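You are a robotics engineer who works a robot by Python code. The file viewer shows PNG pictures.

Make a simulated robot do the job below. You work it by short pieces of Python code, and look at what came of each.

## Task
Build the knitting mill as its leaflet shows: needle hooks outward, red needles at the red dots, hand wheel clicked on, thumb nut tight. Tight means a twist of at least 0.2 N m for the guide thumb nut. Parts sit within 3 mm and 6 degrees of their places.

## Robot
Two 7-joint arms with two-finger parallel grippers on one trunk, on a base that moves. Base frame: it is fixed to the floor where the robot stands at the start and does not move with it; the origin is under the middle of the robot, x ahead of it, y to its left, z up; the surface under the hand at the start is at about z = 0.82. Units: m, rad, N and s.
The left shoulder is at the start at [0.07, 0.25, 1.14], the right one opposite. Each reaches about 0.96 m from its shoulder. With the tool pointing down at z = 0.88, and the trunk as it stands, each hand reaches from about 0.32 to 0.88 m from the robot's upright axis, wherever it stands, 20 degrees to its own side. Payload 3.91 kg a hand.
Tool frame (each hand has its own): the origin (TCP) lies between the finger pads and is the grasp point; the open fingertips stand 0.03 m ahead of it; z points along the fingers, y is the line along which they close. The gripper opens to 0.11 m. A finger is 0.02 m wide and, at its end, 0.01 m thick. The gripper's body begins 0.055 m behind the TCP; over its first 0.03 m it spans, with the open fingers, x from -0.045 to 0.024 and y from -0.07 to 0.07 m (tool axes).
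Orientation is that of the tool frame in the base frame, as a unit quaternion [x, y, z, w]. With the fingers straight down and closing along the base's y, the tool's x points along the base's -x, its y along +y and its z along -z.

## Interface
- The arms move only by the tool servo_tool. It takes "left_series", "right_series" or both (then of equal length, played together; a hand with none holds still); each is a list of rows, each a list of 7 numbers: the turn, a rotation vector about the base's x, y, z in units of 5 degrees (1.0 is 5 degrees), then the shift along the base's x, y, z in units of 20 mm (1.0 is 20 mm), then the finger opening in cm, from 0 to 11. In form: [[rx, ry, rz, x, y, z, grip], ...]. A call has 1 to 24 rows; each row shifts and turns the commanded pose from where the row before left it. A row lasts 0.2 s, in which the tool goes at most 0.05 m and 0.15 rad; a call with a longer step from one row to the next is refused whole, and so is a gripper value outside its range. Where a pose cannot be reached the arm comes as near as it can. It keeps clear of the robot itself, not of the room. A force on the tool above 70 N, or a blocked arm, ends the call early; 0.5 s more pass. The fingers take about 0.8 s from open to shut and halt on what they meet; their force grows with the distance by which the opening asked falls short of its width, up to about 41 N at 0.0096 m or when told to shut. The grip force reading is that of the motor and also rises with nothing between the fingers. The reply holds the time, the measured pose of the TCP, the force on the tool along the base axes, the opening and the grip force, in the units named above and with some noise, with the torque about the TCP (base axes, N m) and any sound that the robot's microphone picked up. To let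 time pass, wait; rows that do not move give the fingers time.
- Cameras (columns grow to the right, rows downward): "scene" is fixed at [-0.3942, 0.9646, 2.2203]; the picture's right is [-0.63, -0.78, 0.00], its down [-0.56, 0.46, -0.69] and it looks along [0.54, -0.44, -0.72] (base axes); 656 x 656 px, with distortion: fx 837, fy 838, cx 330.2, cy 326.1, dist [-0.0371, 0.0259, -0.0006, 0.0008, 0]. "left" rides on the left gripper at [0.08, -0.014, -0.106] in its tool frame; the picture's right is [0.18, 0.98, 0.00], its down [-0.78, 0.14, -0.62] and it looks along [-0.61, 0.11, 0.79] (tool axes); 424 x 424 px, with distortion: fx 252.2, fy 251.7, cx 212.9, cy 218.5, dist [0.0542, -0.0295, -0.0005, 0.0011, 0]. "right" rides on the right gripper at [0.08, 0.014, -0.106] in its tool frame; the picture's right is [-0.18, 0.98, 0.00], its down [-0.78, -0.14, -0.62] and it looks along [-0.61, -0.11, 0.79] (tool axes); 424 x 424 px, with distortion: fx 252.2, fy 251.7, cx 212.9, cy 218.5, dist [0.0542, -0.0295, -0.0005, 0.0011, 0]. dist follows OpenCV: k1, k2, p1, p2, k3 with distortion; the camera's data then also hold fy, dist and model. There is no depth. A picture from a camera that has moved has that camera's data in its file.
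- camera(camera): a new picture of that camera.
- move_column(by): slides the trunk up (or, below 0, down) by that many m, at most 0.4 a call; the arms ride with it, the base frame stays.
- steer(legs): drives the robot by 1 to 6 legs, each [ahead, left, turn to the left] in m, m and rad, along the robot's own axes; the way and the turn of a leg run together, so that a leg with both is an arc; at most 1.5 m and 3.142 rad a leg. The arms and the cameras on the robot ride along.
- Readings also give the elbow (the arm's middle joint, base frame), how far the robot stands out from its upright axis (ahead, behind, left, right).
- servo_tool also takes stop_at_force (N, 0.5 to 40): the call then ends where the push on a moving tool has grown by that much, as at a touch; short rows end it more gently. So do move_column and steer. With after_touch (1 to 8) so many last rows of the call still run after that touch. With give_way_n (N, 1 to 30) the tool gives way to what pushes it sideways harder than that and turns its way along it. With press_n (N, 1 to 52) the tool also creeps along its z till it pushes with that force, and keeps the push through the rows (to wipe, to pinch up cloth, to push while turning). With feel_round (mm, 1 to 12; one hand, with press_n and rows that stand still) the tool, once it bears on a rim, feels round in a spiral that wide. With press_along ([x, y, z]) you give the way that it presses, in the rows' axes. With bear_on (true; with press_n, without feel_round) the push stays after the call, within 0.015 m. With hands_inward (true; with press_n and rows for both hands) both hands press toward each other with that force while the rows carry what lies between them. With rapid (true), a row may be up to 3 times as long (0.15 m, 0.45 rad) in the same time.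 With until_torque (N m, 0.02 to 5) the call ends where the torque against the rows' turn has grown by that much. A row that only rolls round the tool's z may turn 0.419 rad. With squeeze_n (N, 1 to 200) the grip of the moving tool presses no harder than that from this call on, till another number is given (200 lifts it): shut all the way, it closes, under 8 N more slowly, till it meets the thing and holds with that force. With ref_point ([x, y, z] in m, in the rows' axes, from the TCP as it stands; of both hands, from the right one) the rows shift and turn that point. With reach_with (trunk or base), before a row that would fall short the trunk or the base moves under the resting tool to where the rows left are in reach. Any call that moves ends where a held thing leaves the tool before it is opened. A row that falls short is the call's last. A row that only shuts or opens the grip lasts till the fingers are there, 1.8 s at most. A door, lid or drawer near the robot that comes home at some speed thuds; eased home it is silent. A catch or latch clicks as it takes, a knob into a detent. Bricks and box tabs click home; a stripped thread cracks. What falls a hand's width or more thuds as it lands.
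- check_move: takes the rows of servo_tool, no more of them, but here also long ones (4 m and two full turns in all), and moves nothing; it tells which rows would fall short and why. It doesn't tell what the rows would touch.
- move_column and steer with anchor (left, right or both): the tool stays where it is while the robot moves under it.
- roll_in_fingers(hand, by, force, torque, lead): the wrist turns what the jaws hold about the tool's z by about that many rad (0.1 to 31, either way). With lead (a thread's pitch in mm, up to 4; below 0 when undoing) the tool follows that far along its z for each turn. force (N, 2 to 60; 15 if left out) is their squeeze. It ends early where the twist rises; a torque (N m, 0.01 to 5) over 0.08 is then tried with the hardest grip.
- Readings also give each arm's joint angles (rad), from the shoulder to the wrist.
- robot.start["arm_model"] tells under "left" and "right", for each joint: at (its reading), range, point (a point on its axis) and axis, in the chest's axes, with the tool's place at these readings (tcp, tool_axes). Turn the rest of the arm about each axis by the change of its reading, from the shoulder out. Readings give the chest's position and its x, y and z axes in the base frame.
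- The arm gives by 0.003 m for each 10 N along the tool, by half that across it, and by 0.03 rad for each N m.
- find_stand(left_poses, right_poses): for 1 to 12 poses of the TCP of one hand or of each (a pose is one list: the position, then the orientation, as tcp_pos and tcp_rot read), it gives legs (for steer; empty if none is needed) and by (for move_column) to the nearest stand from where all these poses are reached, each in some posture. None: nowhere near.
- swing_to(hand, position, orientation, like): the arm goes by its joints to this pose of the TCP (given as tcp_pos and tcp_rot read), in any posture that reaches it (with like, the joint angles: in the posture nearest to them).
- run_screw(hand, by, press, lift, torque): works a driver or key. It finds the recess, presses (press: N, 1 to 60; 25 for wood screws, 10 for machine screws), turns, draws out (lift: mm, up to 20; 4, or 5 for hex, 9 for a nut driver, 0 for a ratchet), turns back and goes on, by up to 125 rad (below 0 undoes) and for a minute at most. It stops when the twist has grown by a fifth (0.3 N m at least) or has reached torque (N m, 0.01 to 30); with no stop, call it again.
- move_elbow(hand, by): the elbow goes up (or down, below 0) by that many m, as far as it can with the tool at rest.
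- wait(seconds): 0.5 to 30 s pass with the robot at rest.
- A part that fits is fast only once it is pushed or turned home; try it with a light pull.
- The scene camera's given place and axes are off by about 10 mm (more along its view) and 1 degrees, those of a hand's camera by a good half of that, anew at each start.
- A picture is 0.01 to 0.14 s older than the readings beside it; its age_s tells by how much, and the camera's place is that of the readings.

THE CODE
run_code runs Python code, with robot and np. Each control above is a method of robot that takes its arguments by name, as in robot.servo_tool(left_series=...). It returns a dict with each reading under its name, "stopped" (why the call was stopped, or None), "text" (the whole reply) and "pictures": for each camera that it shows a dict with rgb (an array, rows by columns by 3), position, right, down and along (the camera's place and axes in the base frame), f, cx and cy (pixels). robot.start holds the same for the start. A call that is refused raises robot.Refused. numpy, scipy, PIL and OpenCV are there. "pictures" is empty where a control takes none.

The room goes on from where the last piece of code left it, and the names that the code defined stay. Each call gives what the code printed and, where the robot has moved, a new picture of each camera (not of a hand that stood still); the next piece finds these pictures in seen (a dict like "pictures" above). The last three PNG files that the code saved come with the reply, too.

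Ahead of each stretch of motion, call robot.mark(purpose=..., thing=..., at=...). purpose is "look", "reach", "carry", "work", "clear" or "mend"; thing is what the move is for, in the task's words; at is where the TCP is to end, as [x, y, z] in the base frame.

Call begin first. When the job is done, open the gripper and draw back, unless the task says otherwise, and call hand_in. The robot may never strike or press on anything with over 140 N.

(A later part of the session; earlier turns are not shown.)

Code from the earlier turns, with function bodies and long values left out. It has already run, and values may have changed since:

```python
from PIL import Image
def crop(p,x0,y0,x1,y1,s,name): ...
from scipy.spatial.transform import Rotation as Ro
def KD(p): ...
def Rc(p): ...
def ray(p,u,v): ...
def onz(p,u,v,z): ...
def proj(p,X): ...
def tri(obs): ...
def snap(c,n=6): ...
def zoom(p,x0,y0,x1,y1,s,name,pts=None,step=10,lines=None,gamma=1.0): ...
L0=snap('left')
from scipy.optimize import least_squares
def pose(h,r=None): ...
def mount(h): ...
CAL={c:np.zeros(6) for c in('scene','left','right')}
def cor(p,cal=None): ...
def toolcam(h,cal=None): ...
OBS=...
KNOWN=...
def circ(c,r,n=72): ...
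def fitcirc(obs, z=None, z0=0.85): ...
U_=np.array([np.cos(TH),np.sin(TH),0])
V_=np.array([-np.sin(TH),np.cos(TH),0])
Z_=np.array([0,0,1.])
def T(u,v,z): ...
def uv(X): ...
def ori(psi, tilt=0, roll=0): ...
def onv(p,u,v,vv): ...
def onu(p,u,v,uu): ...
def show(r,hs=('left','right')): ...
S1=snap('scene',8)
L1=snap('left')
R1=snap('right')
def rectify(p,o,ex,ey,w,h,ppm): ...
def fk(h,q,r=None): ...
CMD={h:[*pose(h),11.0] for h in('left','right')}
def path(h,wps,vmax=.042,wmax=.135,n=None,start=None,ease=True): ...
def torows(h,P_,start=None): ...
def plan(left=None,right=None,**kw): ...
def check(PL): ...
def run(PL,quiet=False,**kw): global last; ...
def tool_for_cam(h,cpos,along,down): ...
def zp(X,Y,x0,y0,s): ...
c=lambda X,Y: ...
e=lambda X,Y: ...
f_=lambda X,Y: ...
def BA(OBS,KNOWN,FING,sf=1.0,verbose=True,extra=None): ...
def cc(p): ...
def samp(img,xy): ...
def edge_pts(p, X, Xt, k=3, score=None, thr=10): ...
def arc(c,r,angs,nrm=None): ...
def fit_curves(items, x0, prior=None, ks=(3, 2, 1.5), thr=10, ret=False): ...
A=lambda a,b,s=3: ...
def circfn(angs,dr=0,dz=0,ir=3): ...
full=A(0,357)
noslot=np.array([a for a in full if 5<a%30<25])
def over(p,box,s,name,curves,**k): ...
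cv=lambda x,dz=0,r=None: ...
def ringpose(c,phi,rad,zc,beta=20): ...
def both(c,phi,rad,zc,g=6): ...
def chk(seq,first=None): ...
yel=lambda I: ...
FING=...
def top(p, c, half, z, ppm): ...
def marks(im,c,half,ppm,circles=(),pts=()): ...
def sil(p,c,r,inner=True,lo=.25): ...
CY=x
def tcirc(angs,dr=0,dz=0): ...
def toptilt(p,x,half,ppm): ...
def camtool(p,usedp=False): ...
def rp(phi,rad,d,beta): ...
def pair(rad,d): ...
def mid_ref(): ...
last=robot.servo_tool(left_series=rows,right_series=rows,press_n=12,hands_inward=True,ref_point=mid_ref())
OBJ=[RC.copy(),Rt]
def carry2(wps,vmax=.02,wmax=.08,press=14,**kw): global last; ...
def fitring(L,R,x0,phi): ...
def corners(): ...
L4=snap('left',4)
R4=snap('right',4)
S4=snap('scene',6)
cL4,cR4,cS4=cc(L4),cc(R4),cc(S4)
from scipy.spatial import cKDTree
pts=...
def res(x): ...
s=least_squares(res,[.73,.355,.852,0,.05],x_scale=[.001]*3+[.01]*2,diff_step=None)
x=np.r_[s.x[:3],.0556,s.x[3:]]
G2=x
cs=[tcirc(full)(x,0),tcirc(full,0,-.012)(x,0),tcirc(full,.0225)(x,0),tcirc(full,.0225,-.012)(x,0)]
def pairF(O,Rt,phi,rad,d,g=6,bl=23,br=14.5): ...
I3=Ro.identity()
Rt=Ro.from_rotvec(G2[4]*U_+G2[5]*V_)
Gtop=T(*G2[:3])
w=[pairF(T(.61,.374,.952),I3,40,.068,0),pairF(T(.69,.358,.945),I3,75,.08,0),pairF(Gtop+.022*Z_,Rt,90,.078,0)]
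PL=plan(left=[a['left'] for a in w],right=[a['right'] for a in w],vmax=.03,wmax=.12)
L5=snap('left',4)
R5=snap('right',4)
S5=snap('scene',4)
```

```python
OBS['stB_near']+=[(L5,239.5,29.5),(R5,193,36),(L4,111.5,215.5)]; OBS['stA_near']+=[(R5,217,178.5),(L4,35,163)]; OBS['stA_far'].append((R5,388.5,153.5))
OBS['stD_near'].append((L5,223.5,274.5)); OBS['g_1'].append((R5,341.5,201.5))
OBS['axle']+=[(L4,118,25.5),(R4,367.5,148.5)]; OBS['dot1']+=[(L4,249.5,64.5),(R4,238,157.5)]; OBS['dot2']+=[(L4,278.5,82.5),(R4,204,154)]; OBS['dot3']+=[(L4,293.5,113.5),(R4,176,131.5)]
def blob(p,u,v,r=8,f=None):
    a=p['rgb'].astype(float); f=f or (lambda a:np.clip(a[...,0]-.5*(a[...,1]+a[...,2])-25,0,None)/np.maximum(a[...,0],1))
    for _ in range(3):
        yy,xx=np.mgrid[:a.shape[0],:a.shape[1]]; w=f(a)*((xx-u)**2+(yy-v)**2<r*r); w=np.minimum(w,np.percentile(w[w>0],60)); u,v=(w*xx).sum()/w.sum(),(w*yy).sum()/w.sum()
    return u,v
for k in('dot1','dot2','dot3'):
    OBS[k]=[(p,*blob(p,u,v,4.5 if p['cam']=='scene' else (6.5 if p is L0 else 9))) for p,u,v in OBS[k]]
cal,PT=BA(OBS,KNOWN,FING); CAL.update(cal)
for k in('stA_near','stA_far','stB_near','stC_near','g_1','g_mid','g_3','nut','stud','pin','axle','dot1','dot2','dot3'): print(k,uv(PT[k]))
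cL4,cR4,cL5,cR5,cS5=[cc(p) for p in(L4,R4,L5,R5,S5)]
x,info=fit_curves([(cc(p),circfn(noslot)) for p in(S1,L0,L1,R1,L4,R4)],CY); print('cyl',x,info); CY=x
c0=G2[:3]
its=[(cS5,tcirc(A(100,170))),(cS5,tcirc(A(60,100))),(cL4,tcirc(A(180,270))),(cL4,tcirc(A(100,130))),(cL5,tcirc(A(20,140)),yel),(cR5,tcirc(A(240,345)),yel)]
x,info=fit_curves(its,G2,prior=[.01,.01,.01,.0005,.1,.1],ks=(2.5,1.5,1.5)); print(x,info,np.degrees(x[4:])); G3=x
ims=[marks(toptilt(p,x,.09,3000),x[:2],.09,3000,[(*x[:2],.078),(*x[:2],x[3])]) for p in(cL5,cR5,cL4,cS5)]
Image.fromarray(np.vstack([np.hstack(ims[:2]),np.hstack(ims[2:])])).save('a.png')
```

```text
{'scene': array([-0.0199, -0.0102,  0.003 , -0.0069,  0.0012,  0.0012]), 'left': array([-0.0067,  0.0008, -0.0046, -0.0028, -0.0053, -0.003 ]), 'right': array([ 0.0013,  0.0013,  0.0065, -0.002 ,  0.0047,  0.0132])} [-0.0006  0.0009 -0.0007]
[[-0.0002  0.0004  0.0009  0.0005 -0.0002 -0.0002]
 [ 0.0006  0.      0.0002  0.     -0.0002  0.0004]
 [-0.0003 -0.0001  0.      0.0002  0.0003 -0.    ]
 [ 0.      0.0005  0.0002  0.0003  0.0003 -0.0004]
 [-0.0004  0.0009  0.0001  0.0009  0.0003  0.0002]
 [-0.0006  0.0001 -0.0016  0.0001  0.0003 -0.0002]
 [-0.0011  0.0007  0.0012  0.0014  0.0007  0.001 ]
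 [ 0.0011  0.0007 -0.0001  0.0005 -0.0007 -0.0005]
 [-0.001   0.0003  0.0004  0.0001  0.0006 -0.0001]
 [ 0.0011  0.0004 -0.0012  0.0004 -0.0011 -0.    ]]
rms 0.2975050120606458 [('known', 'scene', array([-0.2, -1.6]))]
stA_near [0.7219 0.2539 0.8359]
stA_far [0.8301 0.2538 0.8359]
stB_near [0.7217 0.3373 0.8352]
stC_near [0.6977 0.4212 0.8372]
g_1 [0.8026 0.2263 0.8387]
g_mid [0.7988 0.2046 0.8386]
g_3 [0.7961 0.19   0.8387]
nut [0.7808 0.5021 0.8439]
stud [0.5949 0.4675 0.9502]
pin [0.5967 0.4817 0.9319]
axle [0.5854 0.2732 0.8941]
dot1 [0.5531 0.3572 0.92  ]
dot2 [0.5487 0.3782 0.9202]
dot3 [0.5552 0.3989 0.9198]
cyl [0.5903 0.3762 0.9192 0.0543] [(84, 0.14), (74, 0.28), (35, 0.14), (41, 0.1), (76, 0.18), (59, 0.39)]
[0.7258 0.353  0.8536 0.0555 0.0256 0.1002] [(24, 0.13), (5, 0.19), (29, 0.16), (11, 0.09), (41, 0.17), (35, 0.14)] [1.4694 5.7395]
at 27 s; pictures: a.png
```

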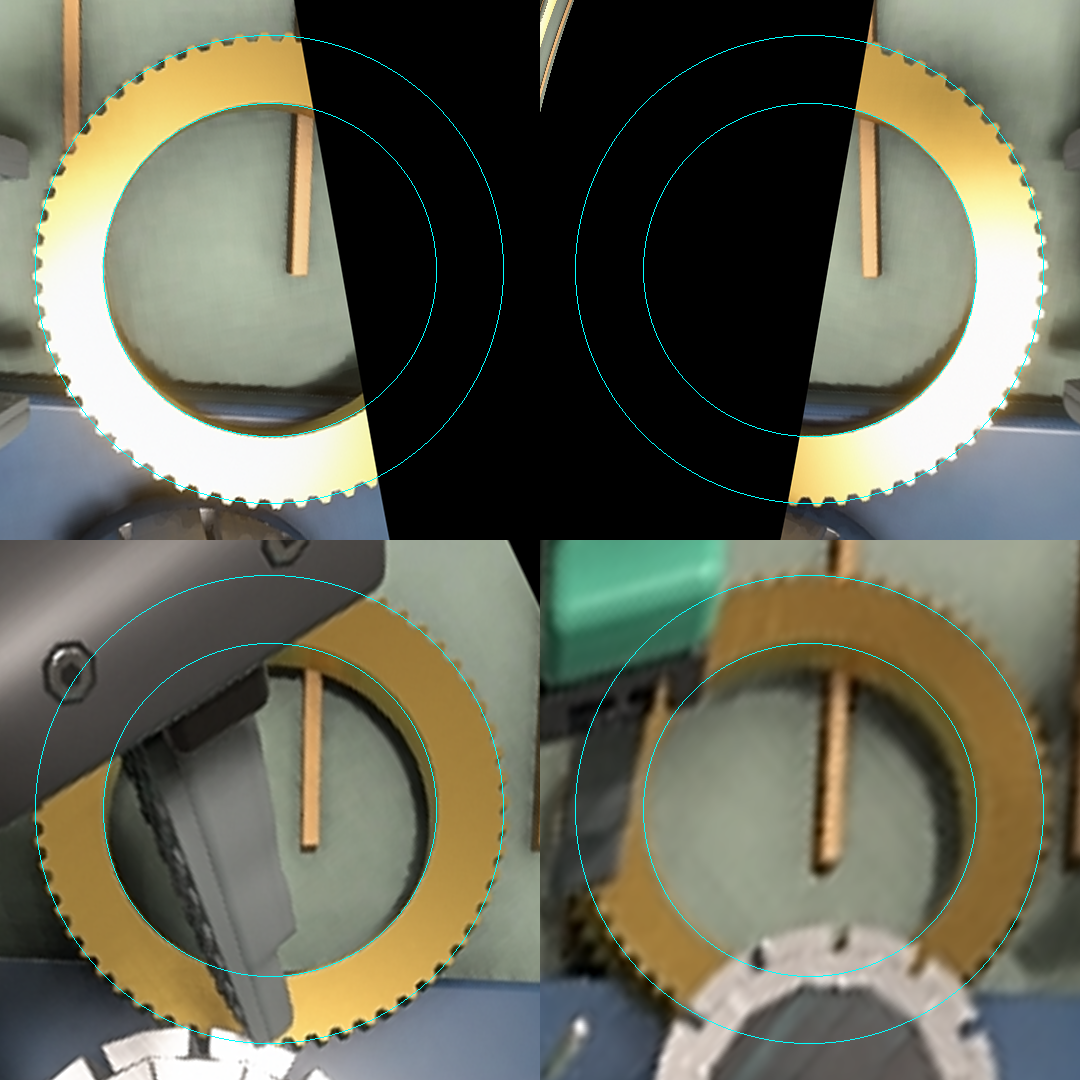

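```python
def anchor(h,p=None,w=.6):
    t,R=pose(h)
    if p is not None:
        t3,R3_=camtool(p,'dp' in p); t=w*t3+(1-w)*t; R=Ro.concatenate([R3_,R]).mean()
    CMD[h][0],CMD[h][1]=t,R
anchor('left',L5,.7);anchor('right',R5,.7)
Rt=Ro.from_rotvec(G3[4]*U_+G3[5]*V_); Gtop=T(*G3[:3])
pf=lambda rad,d:pairF(Gtop,Rt,90,rad,d,5,22,14.5)
def go2(ws,**kw):
    rk={k:kw.pop(k) for k in list(kw) if k in('stop_at_force','quiet','after_touch')}
    return run(plan(left=[a['left'] for a in ws],right=[a['right'] for a in ws],**kw),**rk)
robot.mark(purpose='mend',thing='ring gear: take it again after it slipped',at=list(pf(.071,.013)['right'][0]))
go2([pf(.078,-.004)],vmax=.012,quiet=True)
go2([pf(.0775,.008),pf(.0745,.013)],vmax=.004,stop_at_force=5,ease=False)
print(corners())
if not last['stopped']:
    go2([pf(.0665,.013)],vmax=.0016,ease=False); print(corners())
```

```text
stopped stopped in row 5 (right hand): the force on the tool changed by as much as was asked; the commanded pose now lies on the row's line, as far along as the tool got t 29.9
left uv [0.7288 0.4518 0.8714] psi 100.6 z [-0.0398 -0.3604 -0.9319] open 0.05 gf 0.1 F [0.6, -0.4, 0.0] M [0.05, -0.01, 0.04]
   q [1.307, 0.667, -1.412, 1.55, 1.672, -1.346, 2.423] elbow [0.4879 0.7857 1.0606]
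right uv [0.7286 0.2576 0.8718] psi -82.8 z [-0.1316  0.2588 -0.9569] open 0.0503 gf 0.1 F [0.2, 0.1, 3.1] M [0.01, -0.06, -0.02]
   q [1.26, 0.435, -1.328, 1.478, -1.635, 1.461, -0.572] elbow [ 0.5264 -0.0965  1.0326]
["left joints allow a turn about the tool's z of: [5.411, -0.524]", "right joints allow a turn about the tool's z of: [3.491, -2.269]", "stopped in row 5 (right hand): the force on the tool changed by as much as was asked; the commanded pose now lies on the row's line, as far along as the tool got"]
   err mm [0. 0. 0.] deg [0. 0. 0.]
   err mm [0. 0. 0.] deg [0. 0. 0.]
{'left': [array([0.6965, 0.4324, 0.8497]), array([0.7562, 0.4326, 0.8438])], 'right': [array([0.7559, 0.2751, 0.8428]), array([0.6961, 0.2747, 0.8485])]}
at 30 s; pictures: scene, right, left
```

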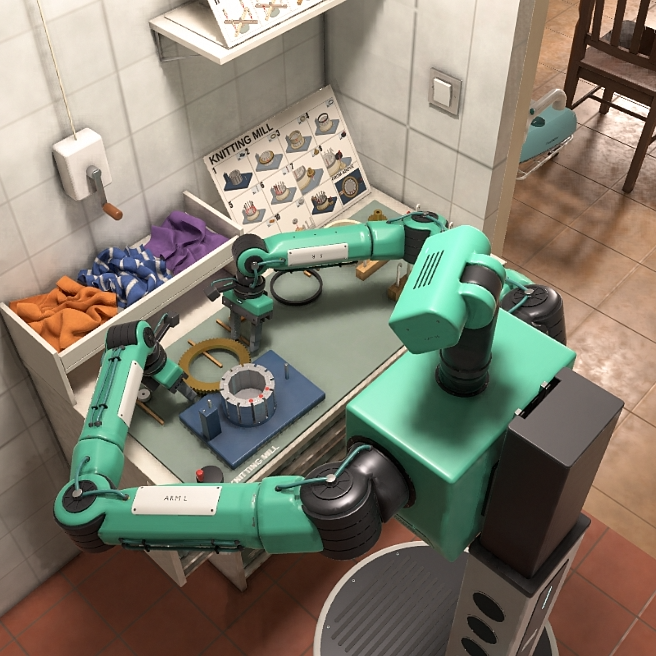

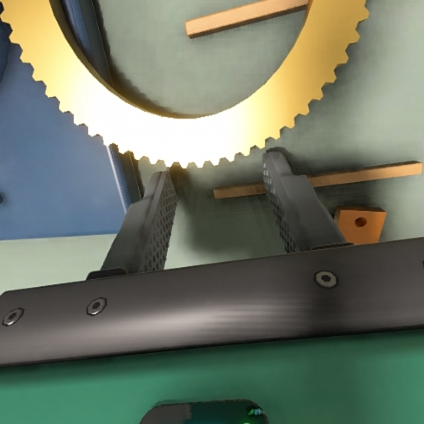

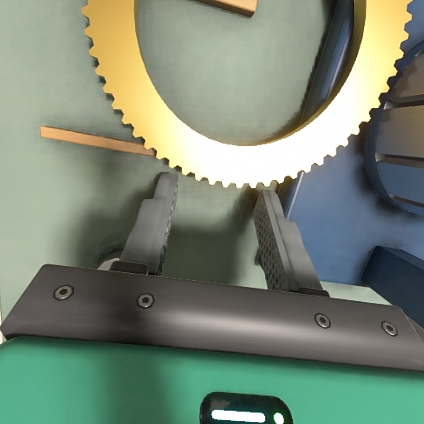

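```python
go2([pf(.0735,.0065),pf(.0732,.013)],vmax=.003,stop_at_force=6,ease=False)
print(corners())
if not last['stopped']:
    go2([pf(.0668,.013)],vmax=.0016,ease=False); print(corners())
```

```text
stopped None t 31.3
left uv [0.7269 0.4458 0.8652] psi 100.6 z [-0.0398 -0.3604 -0.9319] open 0.05 gf 0.0 F [0.3, 0.1, -1.4] M [-0.01, -0.03, 0.03]
   q [1.297, 0.66, -1.415, 1.553, 1.662, -1.337, 2.431] elbow [0.4879 0.7847 1.0578]
right uv [0.7257 0.2616 0.8628] psi -83.2 z [-0.1293  0.2606 -0.9567] open 0.0503 gf 0.1 F [-1.4, -0.9, 2.0] M [0.04, -0.03, 0.02]
   q [1.25, 0.429, -1.335, 1.482, -1.646, 1.447, -0.555] elbow [ 0.5242 -0.0916  1.0282]
["left joints allow a turn about the tool's z of: [5.411, -0.524]", "right joints allow a turn about the tool's z of: [3.491, -2.443]"]
   err mm [-0.1874 -0.5233 -1.8201] deg [ 0.0116 -0.0728  0.0925]
   err mm [-1.4093 -0.6727 -1.9649] deg [ 0.1284 -0.3306 -0.0795]
{'left': [array([0.6946, 0.4264, 0.8435]), array([0.7543, 0.4266, 0.8376])], 'right': [array([0.7531, 0.2789, 0.8339]), array([0.6933, 0.2789, 0.8395])]}
stopped None t 32.6
left uv [0.7265 0.4412 0.8661] psi 100.9 z [-0.0403 -0.3592 -0.9324] open 0.0496 gf 1.3 F [1.5, 6.9, -1.3] M [0.15, 0.03, 0.14]
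   q [1.3, 0.649, -1.417, 1.552, 1.655, -1.339, 2.447] elbow [0.4919 0.7831 1.0567]
right uv [0.7269 0.267  0.8639] psi -83.6 z [-0.1312  0.2581 -0.9572] open 0.0502 gf 0.3 F [-0.1, -7.4, 0.9] M [-0.15, -0.09, 0.04]
   q [1.251, 0.417, -1.335, 1.473, -1.648, 1.45, -0.548] elbow [ 0.5268 -0.0893  1.0273]
["left joints allow a turn about the tool's z of: [5.411, -0.524]", "right joints allow a turn about the tool's z of: [3.491, -2.443]"]
   err mm [-0.5464  1.2795 -0.7562] deg [0.0962 0.0718 0.3924]
   err mm [-0.2277 -1.686  -1.0287] deg [-0.0614 -0.1376 -0.368 ]
{'left': [array([0.6943, 0.4217, 0.8444]), array([0.754 , 0.4222, 0.8384])], 'right': [array([0.7542, 0.2841, 0.8348]), array([0.6945, 0.2844, 0.8407])]}
at 33 s; pictures: scene, right, left
```

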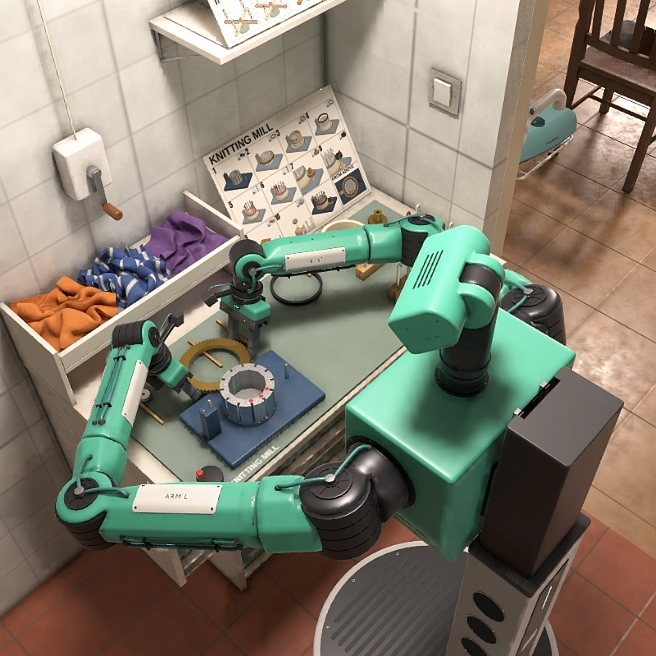

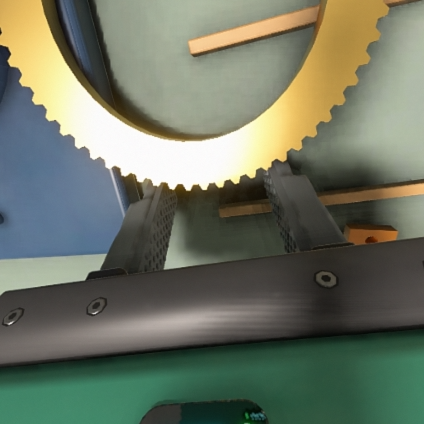

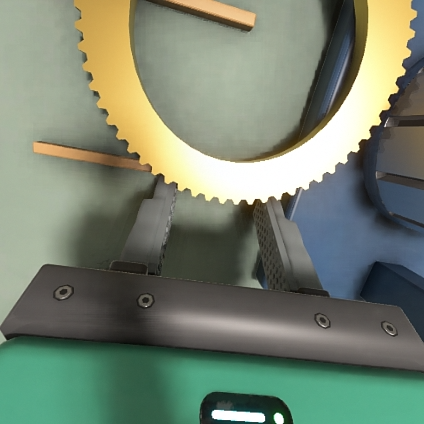

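```python
go2([pf(.0630,.0125)],vmax=.0013,ease=False); print(corners())
L6=snap('left',3);R6=snap('right',3)
zoom(L6,130,140,310,240,6,'a.png'); zoom(R6,125,125,305,225,6,'b.png')
```

```text
stopped None t 33.7
left uv [0.7266 0.4408 0.8664] psi 100.9 z [-0.0416 -0.3458 -0.9374] open 0.0496 gf 1.3 F [-2.9, 19.1, -1.0] M [0.44, -0.01, -0.02]
   q [1.304, 0.646, -1.419, 1.548, 1.648, -1.347, 2.452] elbow [0.4914 0.7806 1.0564]
right uv [0.727  0.2673 0.864 ] psi -83.5 z [-0.1322  0.2483 -0.9596] open 0.0502 gf 0.4 F [0.6, -15.1, 1.8] M [-0.28, -0.01, 0.22]
   q [1.255, 0.412, -1.339, 1.466, -1.648, 1.457, -0.55] elbow [ 0.5284 -0.0867  1.0301]
["left joints allow a turn about the tool's z of: [5.411, -0.524]", "right joints allow a turn about the tool's z of: [3.491, -2.443]"]
   err mm [-0.4513  4.6663 -0.8563] deg [0.9191 0.1313 0.35  ]
   err mm [-0.1403 -5.1895 -1.5233] deg [-0.6326 -0.1104 -0.2485]
{'left': [array([0.6945, 0.4216, 0.8444]), array([0.7542, 0.4222, 0.8384])], 'right': [array([0.7543, 0.2841, 0.8347]), array([0.6946, 0.2844, 0.8407])]}
at 34 s; pictures: scene, a.png, b.png
```

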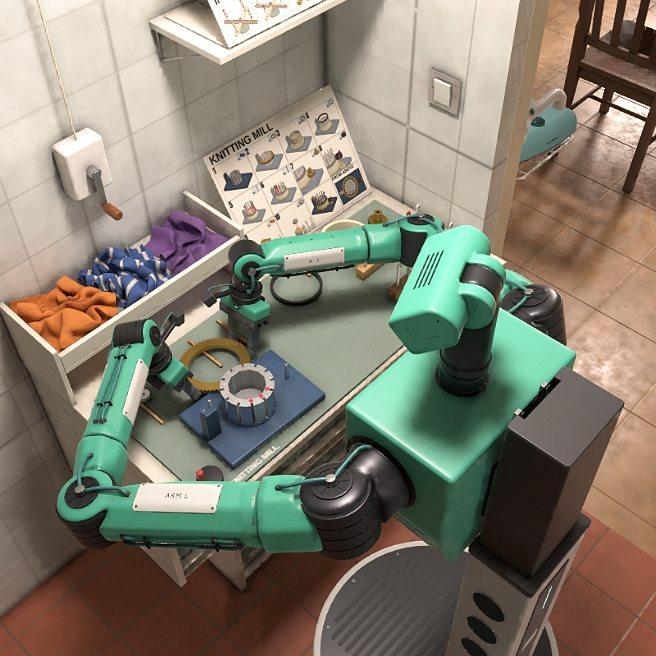

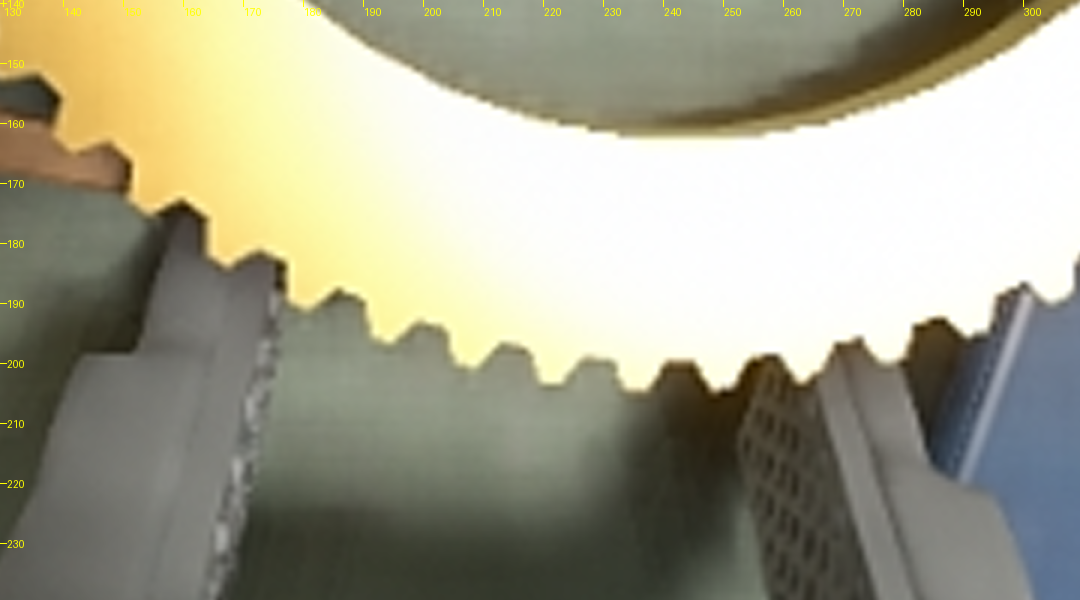

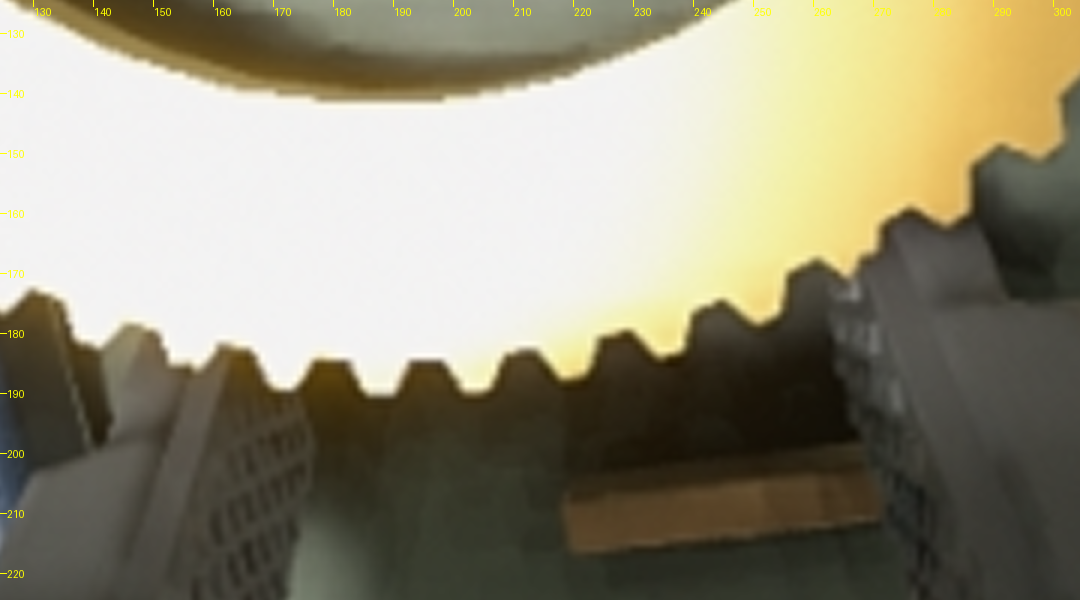

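```python
go2([pf(.058,.012)],vmax=.0015,ease=False)
def rigid(wps,vmax=.012,wmax=.05,**kw):
    P_=path(None,[(p,R,0) for p,R in wps],vmax=vmax,wmax=wmax,start=(OBJ[0],OBJ[1],0)); PL={}
    for h in('left','right'):
        rel=OBJ[1].inv().apply(CMD[h][0]-OBJ[0]); rR=OBJ[1].inv()*CMD[h][1]
        PL[h]=[(p+R.apply(rel),R*rR,CMD[h][2]) for p,R,_ in P_]
    print('rows',len(P_))
    r=run(PL,**kw); OBJ[0],OBJ[1]=P_[-1][0],P_[-1][1]; return r
OBJ=[Gtop.copy(),Rt]
robot.mark(purpose='carry',thing='ring gear',at=list(T(.51,.329,.875)))
rigid([(Gtop+T(.006,0,.03),I3)],vmax=.008); print(corners())
L7=snap('left',3);R7=snap('right',3)
zoom(L7,130,140,310,240,6,'a.png'); zoom(R7,125,125,305,225,6,'b.png')
```

```text
stopped None t 34.7
left uv [0.7275 0.4409 0.866 ] psi 100.9 z [-0.0436 -0.3365 -0.9407] open 0.0496 gf 1.0 F [-4.3, 28.1, -2.4] M [0.68, -0.01, -0.13]
   q [1.306, 0.639, -1.422, 1.546, 1.642, -1.356, 2.457] elbow [0.4934 0.7769 1.0581]
right uv [0.7273 0.2678 0.8639] psi -83.4 z [-0.1332  0.2384 -0.962 ] open 0.0507 gf 1.3 F [-0.9, -29.0, 1.1] M [-0.58, -0.13, 0.38]
   q [1.258, 0.405, -1.342, 1.459, -1.648, 1.468, -0.55] elbow [ 0.5287 -0.0857  1.0306]
["left joints allow a turn about the tool's z of: [5.411, -0.524]", "right joints allow a turn about the tool's z of: [3.491, -2.443]"]
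   err mm [ 0.3256  9.7599 -1.6256] deg [1.4858 0.2682 0.3877]
   err mm [ 0.0878 -9.6102 -2.2487] deg [-1.2036 -0.0831 -0.1291]
rows 6
stopped None t 36.4
left uv [0.7332 0.4403 0.8929] psi 98.6 z [ 0.051  -0.3451 -0.9372] open 0.0503 gf 2.9 F [-3.7, 26.1, -4.4] M [0.65, 0.05, -0.03]
   q [1.326, 0.672, -1.395, 1.609, 1.599, -1.316, 2.468] elbow [0.4847 0.7867 1.0647]
right uv [0.7338 0.2673 0.8933] psi -82.4 z [-0.0375  0.2228 -0.9741] open 0.0505 gf 1.4 F [3.9, -26.6, -3.6] M [-0.6, -0.03, 0.07]
   q [1.309, 0.417, -1.347, 1.524, -1.709, 1.471, -0.492] elbow [ 0.5314 -0.0881  1.0519]
["left joints allow a turn about the tool's z of: [5.411, -0.524]", "right joints allow a turn about the tool's z of: [3.491, -2.443]"]
   err mm [ 1.4014  8.7858 -2.7801] deg [1.558  0.2897 0.2588]
   err mm [  1.9349 -10.5003  -4.8513] deg [-1.4951  0.2172 -0.5746]
{'left': [array([0.7033, 0.4209, 0.8681]), array([0.7633, 0.4211, 0.868 ])], 'right': [array([0.7637, 0.2829, 0.866 ]), array([0.7037, 0.2835, 0.8664])]}
at 36 s; pictures: scene, right, left, a.png, b.png
```

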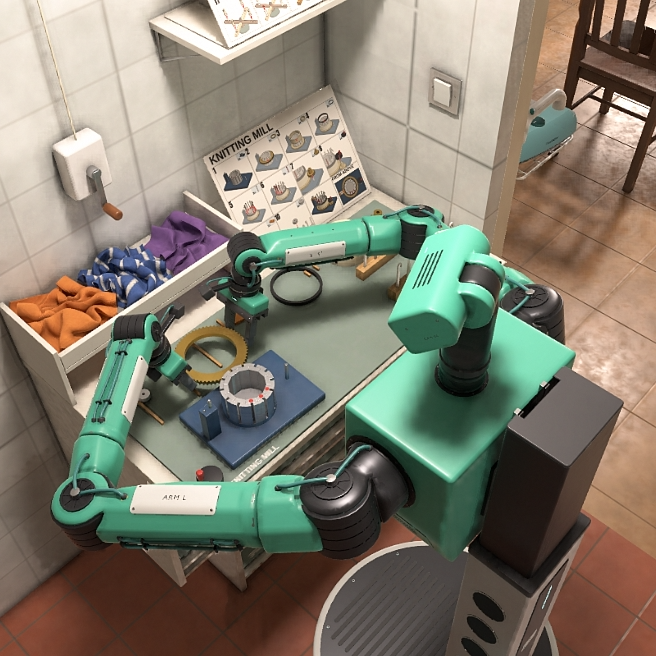

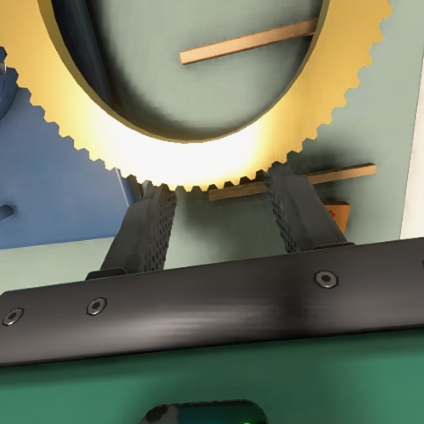

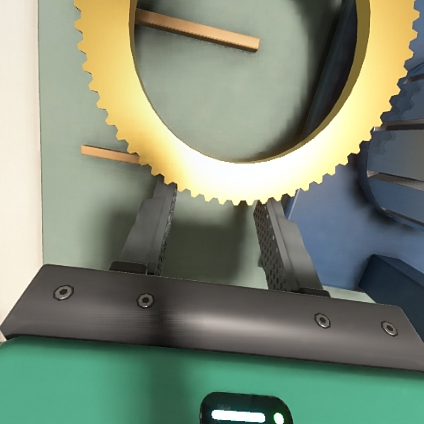

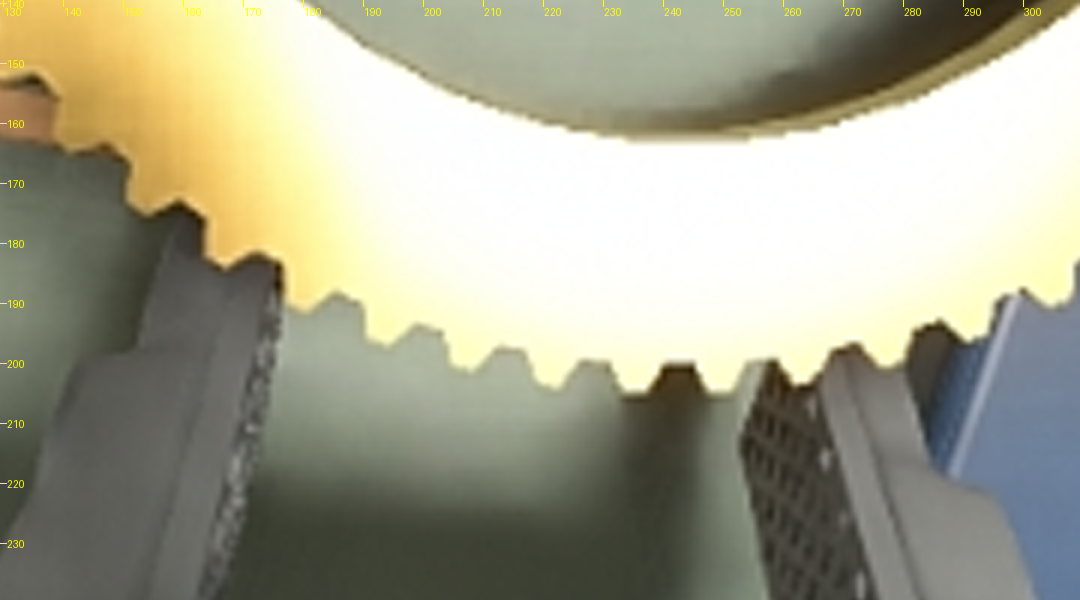

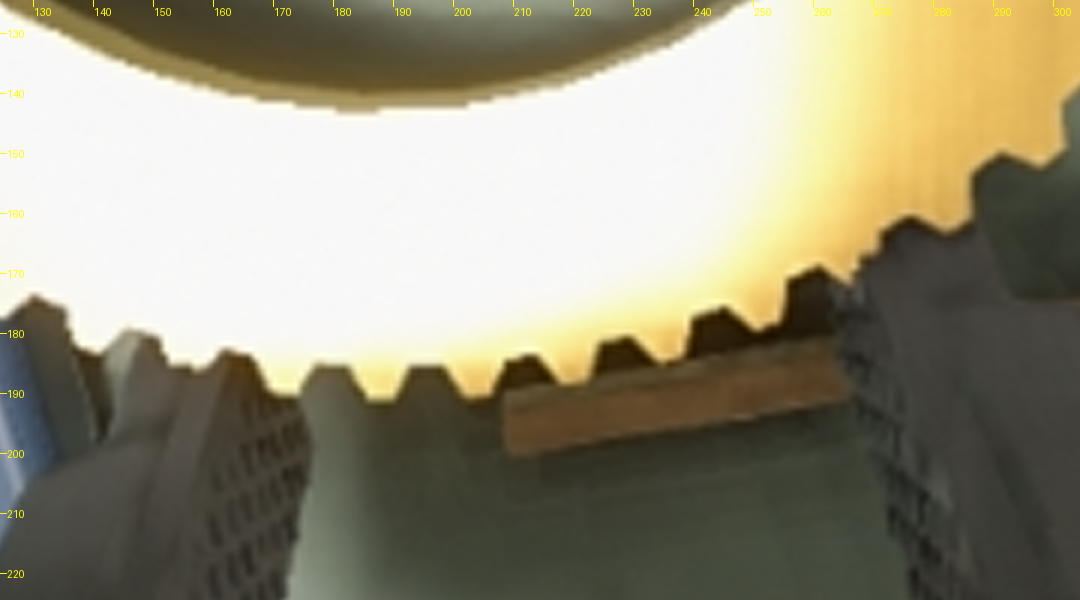

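```python
Rz=lambda d:Ro.from_euler('z',d,degrees=True)
Rfix=Ro.from_rotvec(np.radians(-.7)*U_)
O=OBJ[0].copy(); print(uv(O))
off=T(.7335,.352,.881)-O   # true ring top centre minus commanded
Mc=CY[:2]
rigid([(O+.06*Z_,Rz(-6)*Rfix),(T(.69,.36,.958),Rz(-26)*Rfix),(T(*Mc,.953)-Rz(-60).apply([off[0],off[1],0]),Rz(-60)*Rfix)],vmax=.012,wmax=.06)
print(corners())
L8=snap('left',4);R8=snap('right',4)
```

```text
[0.7318 0.353  0.8836]
rows 23
stopped None t 41.3
left uv [0.6664 0.4224 0.9639] psi 38.7 z [-0.2768 -0.2264 -0.9339] open 0.051 gf 4.9 F [23.0, 19.0, -4.4] M [0.45, -0.49, -0.06]
   q [1.421, 0.585, -1.349, 1.63, 1.82, -1.707, 1.604] elbow [0.5123 0.762  1.0931]
right uv [0.5166 0.3372 0.9638] psi -141.9 z [ 0.1692  0.1256 -0.9775] open 0.051 gf 3.3 F [-23.1, -19.3, -4.3] M [-0.39, 0.48, -0.07]
   q [1.37, 0.274, -1.354, 2.149, -1.862, 1.759, 1.278] elbow [ 0.5551 -0.0332  1.0658]
["left joints allow a turn about the tool's z of: [4.538, -1.396]", "right joints allow a turn about the tool's z of: [1.745, -4.363]"]
   err mm [ 7.9105  4.9639 -0.2094] deg [ 0.9276 -1.4942  0.453 ]
   err mm [-8.7933 -3.4772 -4.6582] deg [-1.2507  1.1016 -0.3004]
{'left': [array([0.6344, 0.4383, 0.9391]), array([0.6648, 0.3866, 0.9394])], 'right': [array([0.545 , 0.3187, 0.9366]), array([0.5153, 0.3708, 0.9363])]}
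at 41 s; pictures: scene, right, left
```

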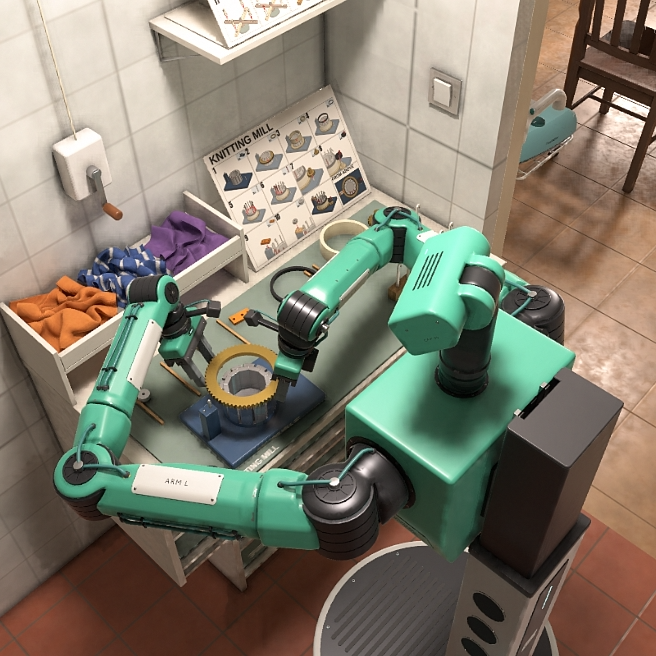

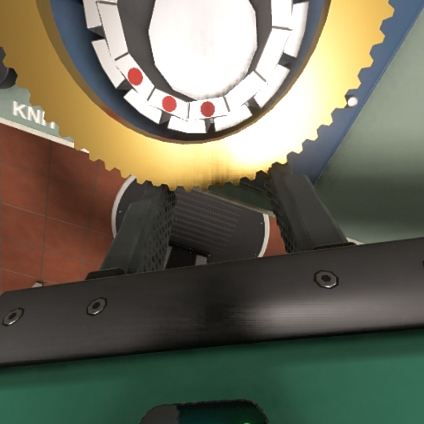

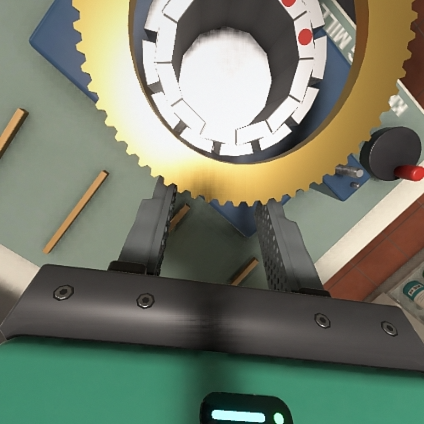

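```python
def reg(p,angs,z=False,ks=(4,2,1.5)):
    # shift the camera so that the cylinder's top edge lies where it is known to be
    p.pop('dp',None); an=np.array([a for a in angs if 6<(a+3)%30<26])
    x,info=fit_curves([(cor(p),circfn(an))],CY,prior=[.01,.01,.005 if z else .0008,.00001],ks=ks)
    d=T(*CY[:3])-T(*x[:3]); p['dp']=np.r_[0,0,0,Rc(p).T@d]; return uv(d)*1e3,info
print(reg(L8,A(-60,140,2)),reg(R8,A(120,300,2)))
cL,cR=cc(L8),cc(R8)
x0=[.5899,.3786,.952,.0556,0,0]
cs=lambda x:[tcirc(full)(x,0),tcirc(full,0,-.010)(x,0),tcirc(full,.0225)(x,0),cv(CY)]
def ringfit(cL,cR,x0,ks=(3,2,1.5)):
    its=[(cL,tcirc(A(-40,110),0,-.010)),(cR,tcirc(A(140,280),0,-.010)),(cL,tcirc(A(30,110))),(cR,tcirc(A(170,280)))]
    return fit_curves(its,x0,prior=[.01,.01,.002,.0003,.02,.02],ks=ks)
x,info=ringfit(cL,cR,x0); print(x,info,(x[:2]-CY[:2])*1e3)
over(cL,(100,0,400,220),3.5,'a.png',cs(x)); over(cR,(40,0,350,200),3.5,'b.png',cs(x))
```

```text
(array([-0.3016,  0.1683, -0.6901]), [(69, 0.09)]) (array([ 1.6141,  1.116 , -0.2614]), [(60, 0.1)])
[ 0.5905  0.3784  0.9541  0.0555 -0.0077  0.0114] [(47, 0.21), (41, 0.11), (27, 0.18), (37, 0.21)] [0.1591 2.2125]
at 41 s; pictures: a.png, b.png
```

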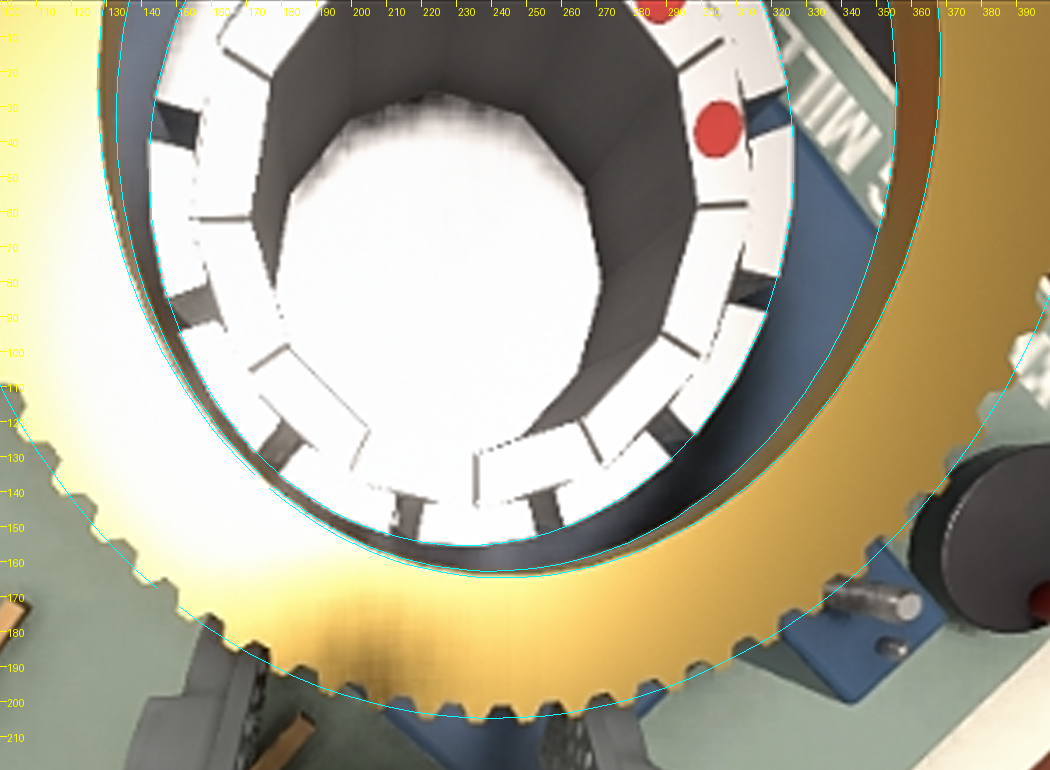

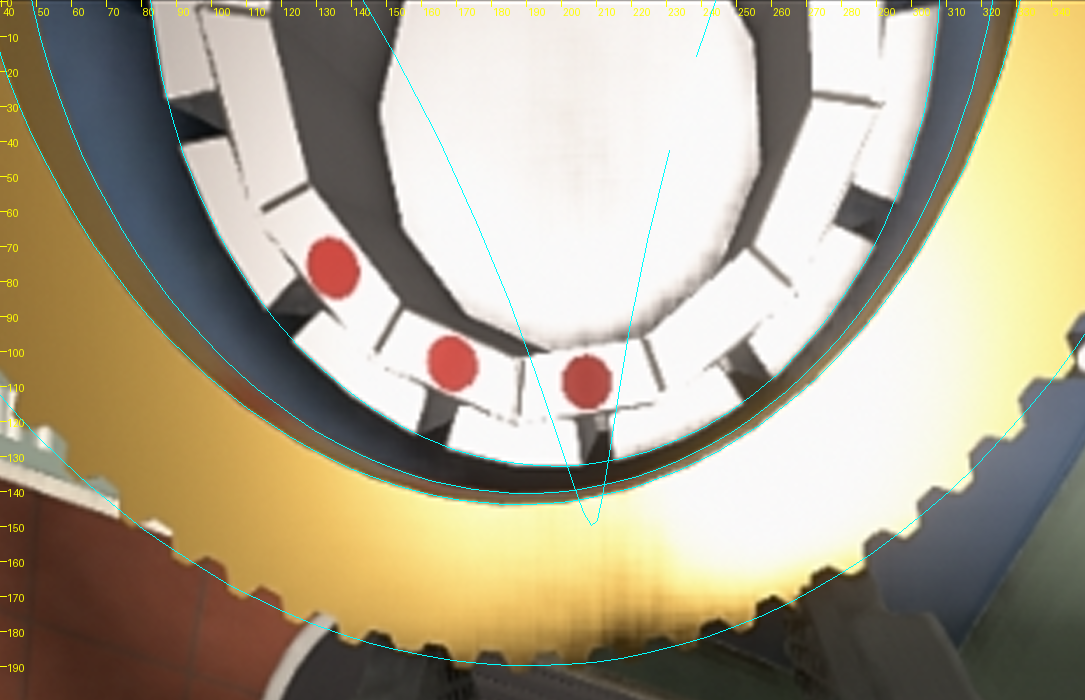

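```python
rigid([(OBJ[0]+T(-.0002,-.0022,-.021),OBJ[1])],vmax=.008); print(corners())
L8=snap('left',4);R8=snap('right',4)
print(reg(L8,A(-50,130,2)),reg(R8,A(130,290,2)))
cL,cR=cc(L8),cc(R8)
x,info=ringfit(cL,cR,[*CY[:2],.933,.0555,0,0],ks=(2,1.5,1.2)); print(x,info,(x[:2]-CY[:2])*1e3)
over(cL,(100,0,400,220),3.5,'a.png',cs(x)); over(cR,(40,0,350,200),3.5,'b.png',cs(x)[:2]+cs(x)[3:])
```

```text
rows 5
stopped None t 42.6
left uv [0.6657 0.4217 0.9428] psi 38.8 z [-0.2767 -0.2269 -0.9338] open 0.051 gf 5.3 F [24.6, 20.8, -4.3] M [0.47, -0.54, -0.03]
   q [1.393, 0.583, -1.361, 1.63, 1.792, -1.682, 1.597] elbow [0.5109 0.7585 1.0801]
right uv [0.5162 0.335  0.9449] psi -141.8 z [ 0.1672  0.1251 -0.978 ] open 0.051 gf 3.4 F [-25.0, -21.2, -3.1] M [-0.44, 0.51, -0.06]
   q [1.34, 0.288, -1.388, 2.152, -1.906, 1.735, 1.269] elbow [ 0.5493 -0.0416  1.0567]
["left joints allow a turn about the tool's z of: [4.538, -1.396]", "right joints allow a turn about the tool's z of: [1.92, -4.363]"]
   err mm [ 7.5002  6.4445 -0.3094] deg [ 0.942  -1.4664  0.5964]
   err mm [-9.0098 -3.4397 -2.5582] deg [-1.3008  1.2043 -0.1884]
{'left': [array([0.6337, 0.4375, 0.9181]), array([0.6643, 0.3859, 0.9182])], 'right': [array([0.5446, 0.3165, 0.9177]), array([0.5147, 0.3686, 0.9174])]}
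(array([-0.8743,  0.2558,  0.8258]), [(61, 0.09)]) (array([2.2832, 0.768 , 0.9998]), [(54, 0.1)])
[ 0.5901  0.3762  0.9333  0.0556 -0.0081  0.0092] [(46, 0.24), (45, 0.12), (27, 0.27), (37, 0.2)] [-0.2361  0.    ]
at 43 s; pictures: scene, right, left, a.png, b.png
```

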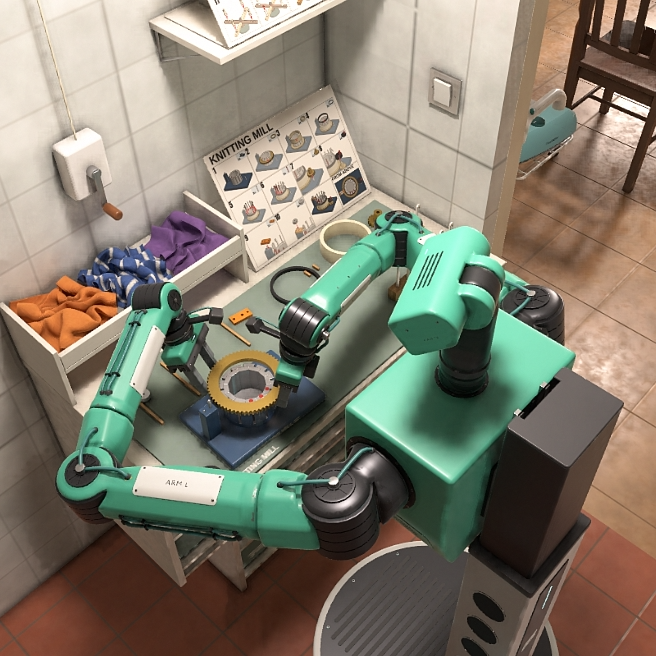

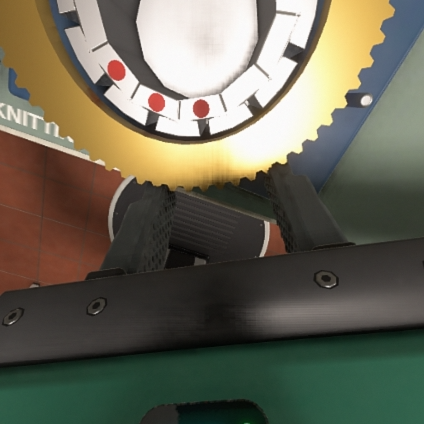

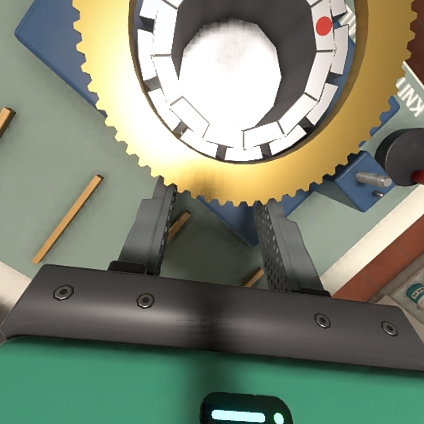

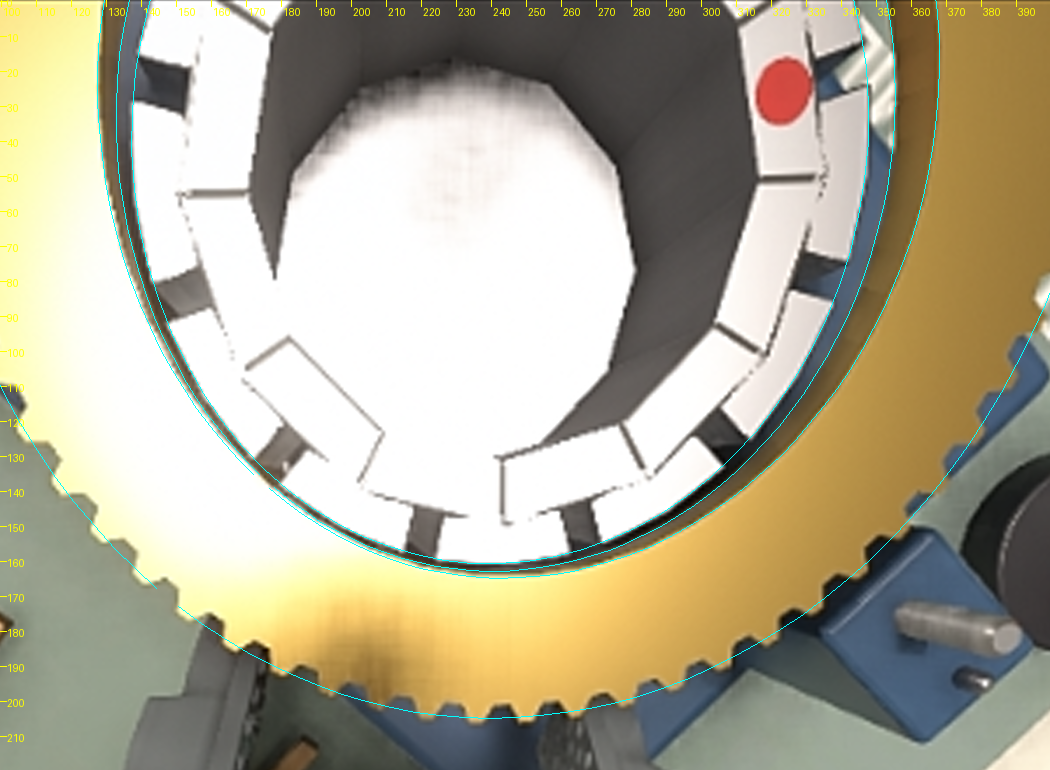

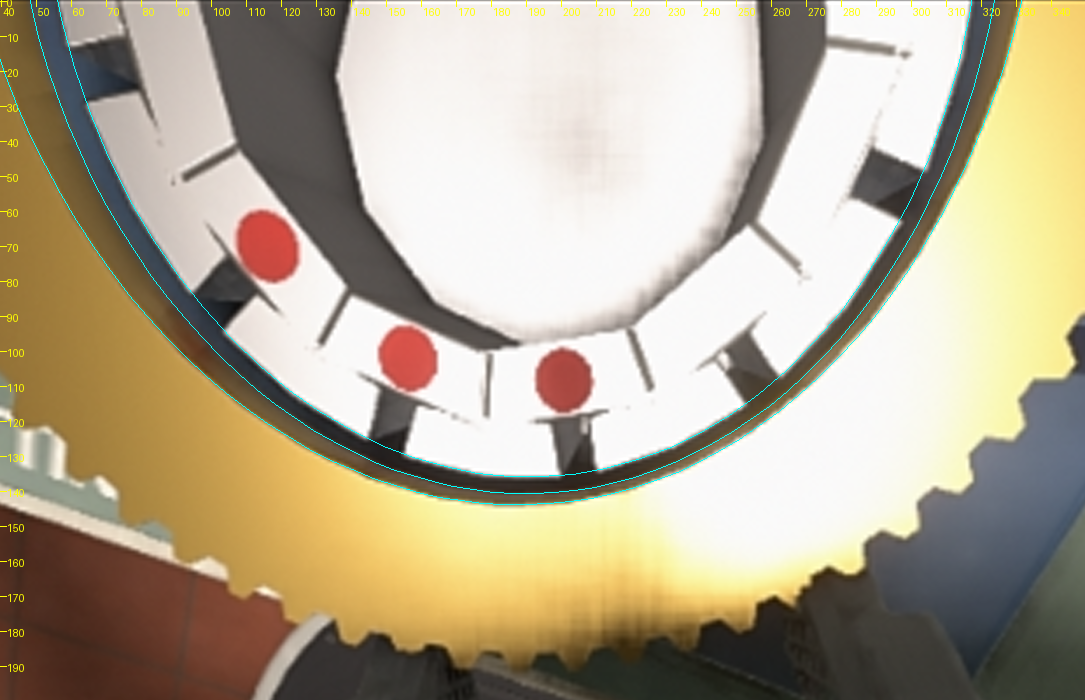

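```python
rigid([(OBJ[0]+T(.0002,0,-.008),OBJ[1])],vmax=.003)
fz=last['left_wrist_force'][2]+last['right_wrist_force'][2]; print(fz)
if fz<-4:
    rigid([(OBJ[0]+T(0,0,-.048),OBJ[1])],vmax=.006); print(corners())
```

```text
rows 5
stopped None t 43.9
left uv [0.6655 0.4209 0.9345] psi 38.6 z [-0.2771 -0.2262 -0.9338] open 0.051 gf 5.0 F [24.4, 20.3, -3.2] M [0.42, -0.54, -0.06]
   q [1.381, 0.583, -1.365, 1.628, 1.784, -1.674, 1.59] elbow [0.5115 0.7581 1.0787]
right uv [0.5172 0.3344 0.9361] psi -141.8 z [ 0.1683  0.1276 -0.9774] open 0.0512 gf 2.8 F [-23.6, -19.8, -3.2] M [-0.47, 0.47, -0.02]
   q [1.33, 0.29, -1.401, 2.154, -1.925, 1.726, 1.269] elbow [ 0.5501 -0.0387  1.0503]
["left joints allow a turn about the tool's z of: [4.538, -1.396]", "right joints allow a turn about the tool's z of: [1.92, -4.363]"]
   err mm [ 7.0858  5.6673 -0.6094] deg [ 0.9065 -1.502   0.347 ]
   err mm [-8.1791 -3.9943 -3.3582] deg [-1.1558  1.134  -0.1799]
-6.4
rows 10
stopped None t 46.1
left uv [0.6675 0.4203 0.8864] psi 38.6 z [-0.2796 -0.225  -0.9334] open 0.051 gf 5.3 F [23.6, 20.4, -4.1] M [0.38, -0.52, -0.15]
   q [1.326, 0.579, -1.412, 1.611, 1.73, -1.607, 1.552] elbow [0.5056 0.7573 1.0607]
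right uv [0.5154 0.3342 0.8895] psi -141.9 z [ 0.1692  0.1256 -0.9775] open 0.0512 gf 2.9 F [-22.7, -20.0, -4.1] M [-0.39, 0.51, -0.09]
   q [1.262, 0.304, -1.477, 2.138, -2.032, 1.669, 1.253] elbow [ 0.5388 -0.0471  1.025 ]
["left joints allow a turn about the tool's z of: [4.538, -1.396]", "right joints allow a turn about the tool's z of: [1.92, -4.363]"]
   err mm [ 9.0071  4.9828 -0.7094] deg [ 0.9757 -1.3589  0.3183]
   err mm [-9.9335 -4.2436 -1.9582] deg [-1.2507  1.1016 -0.3004]
{'left': [array([0.6355, 0.4363, 0.8617]), array([0.6658, 0.3845, 0.8618])], 'right': [array([0.5438, 0.3157, 0.8623]), array([0.5141, 0.3678, 0.862 ])]}
at 46 s; pictures: scene, right, left
```

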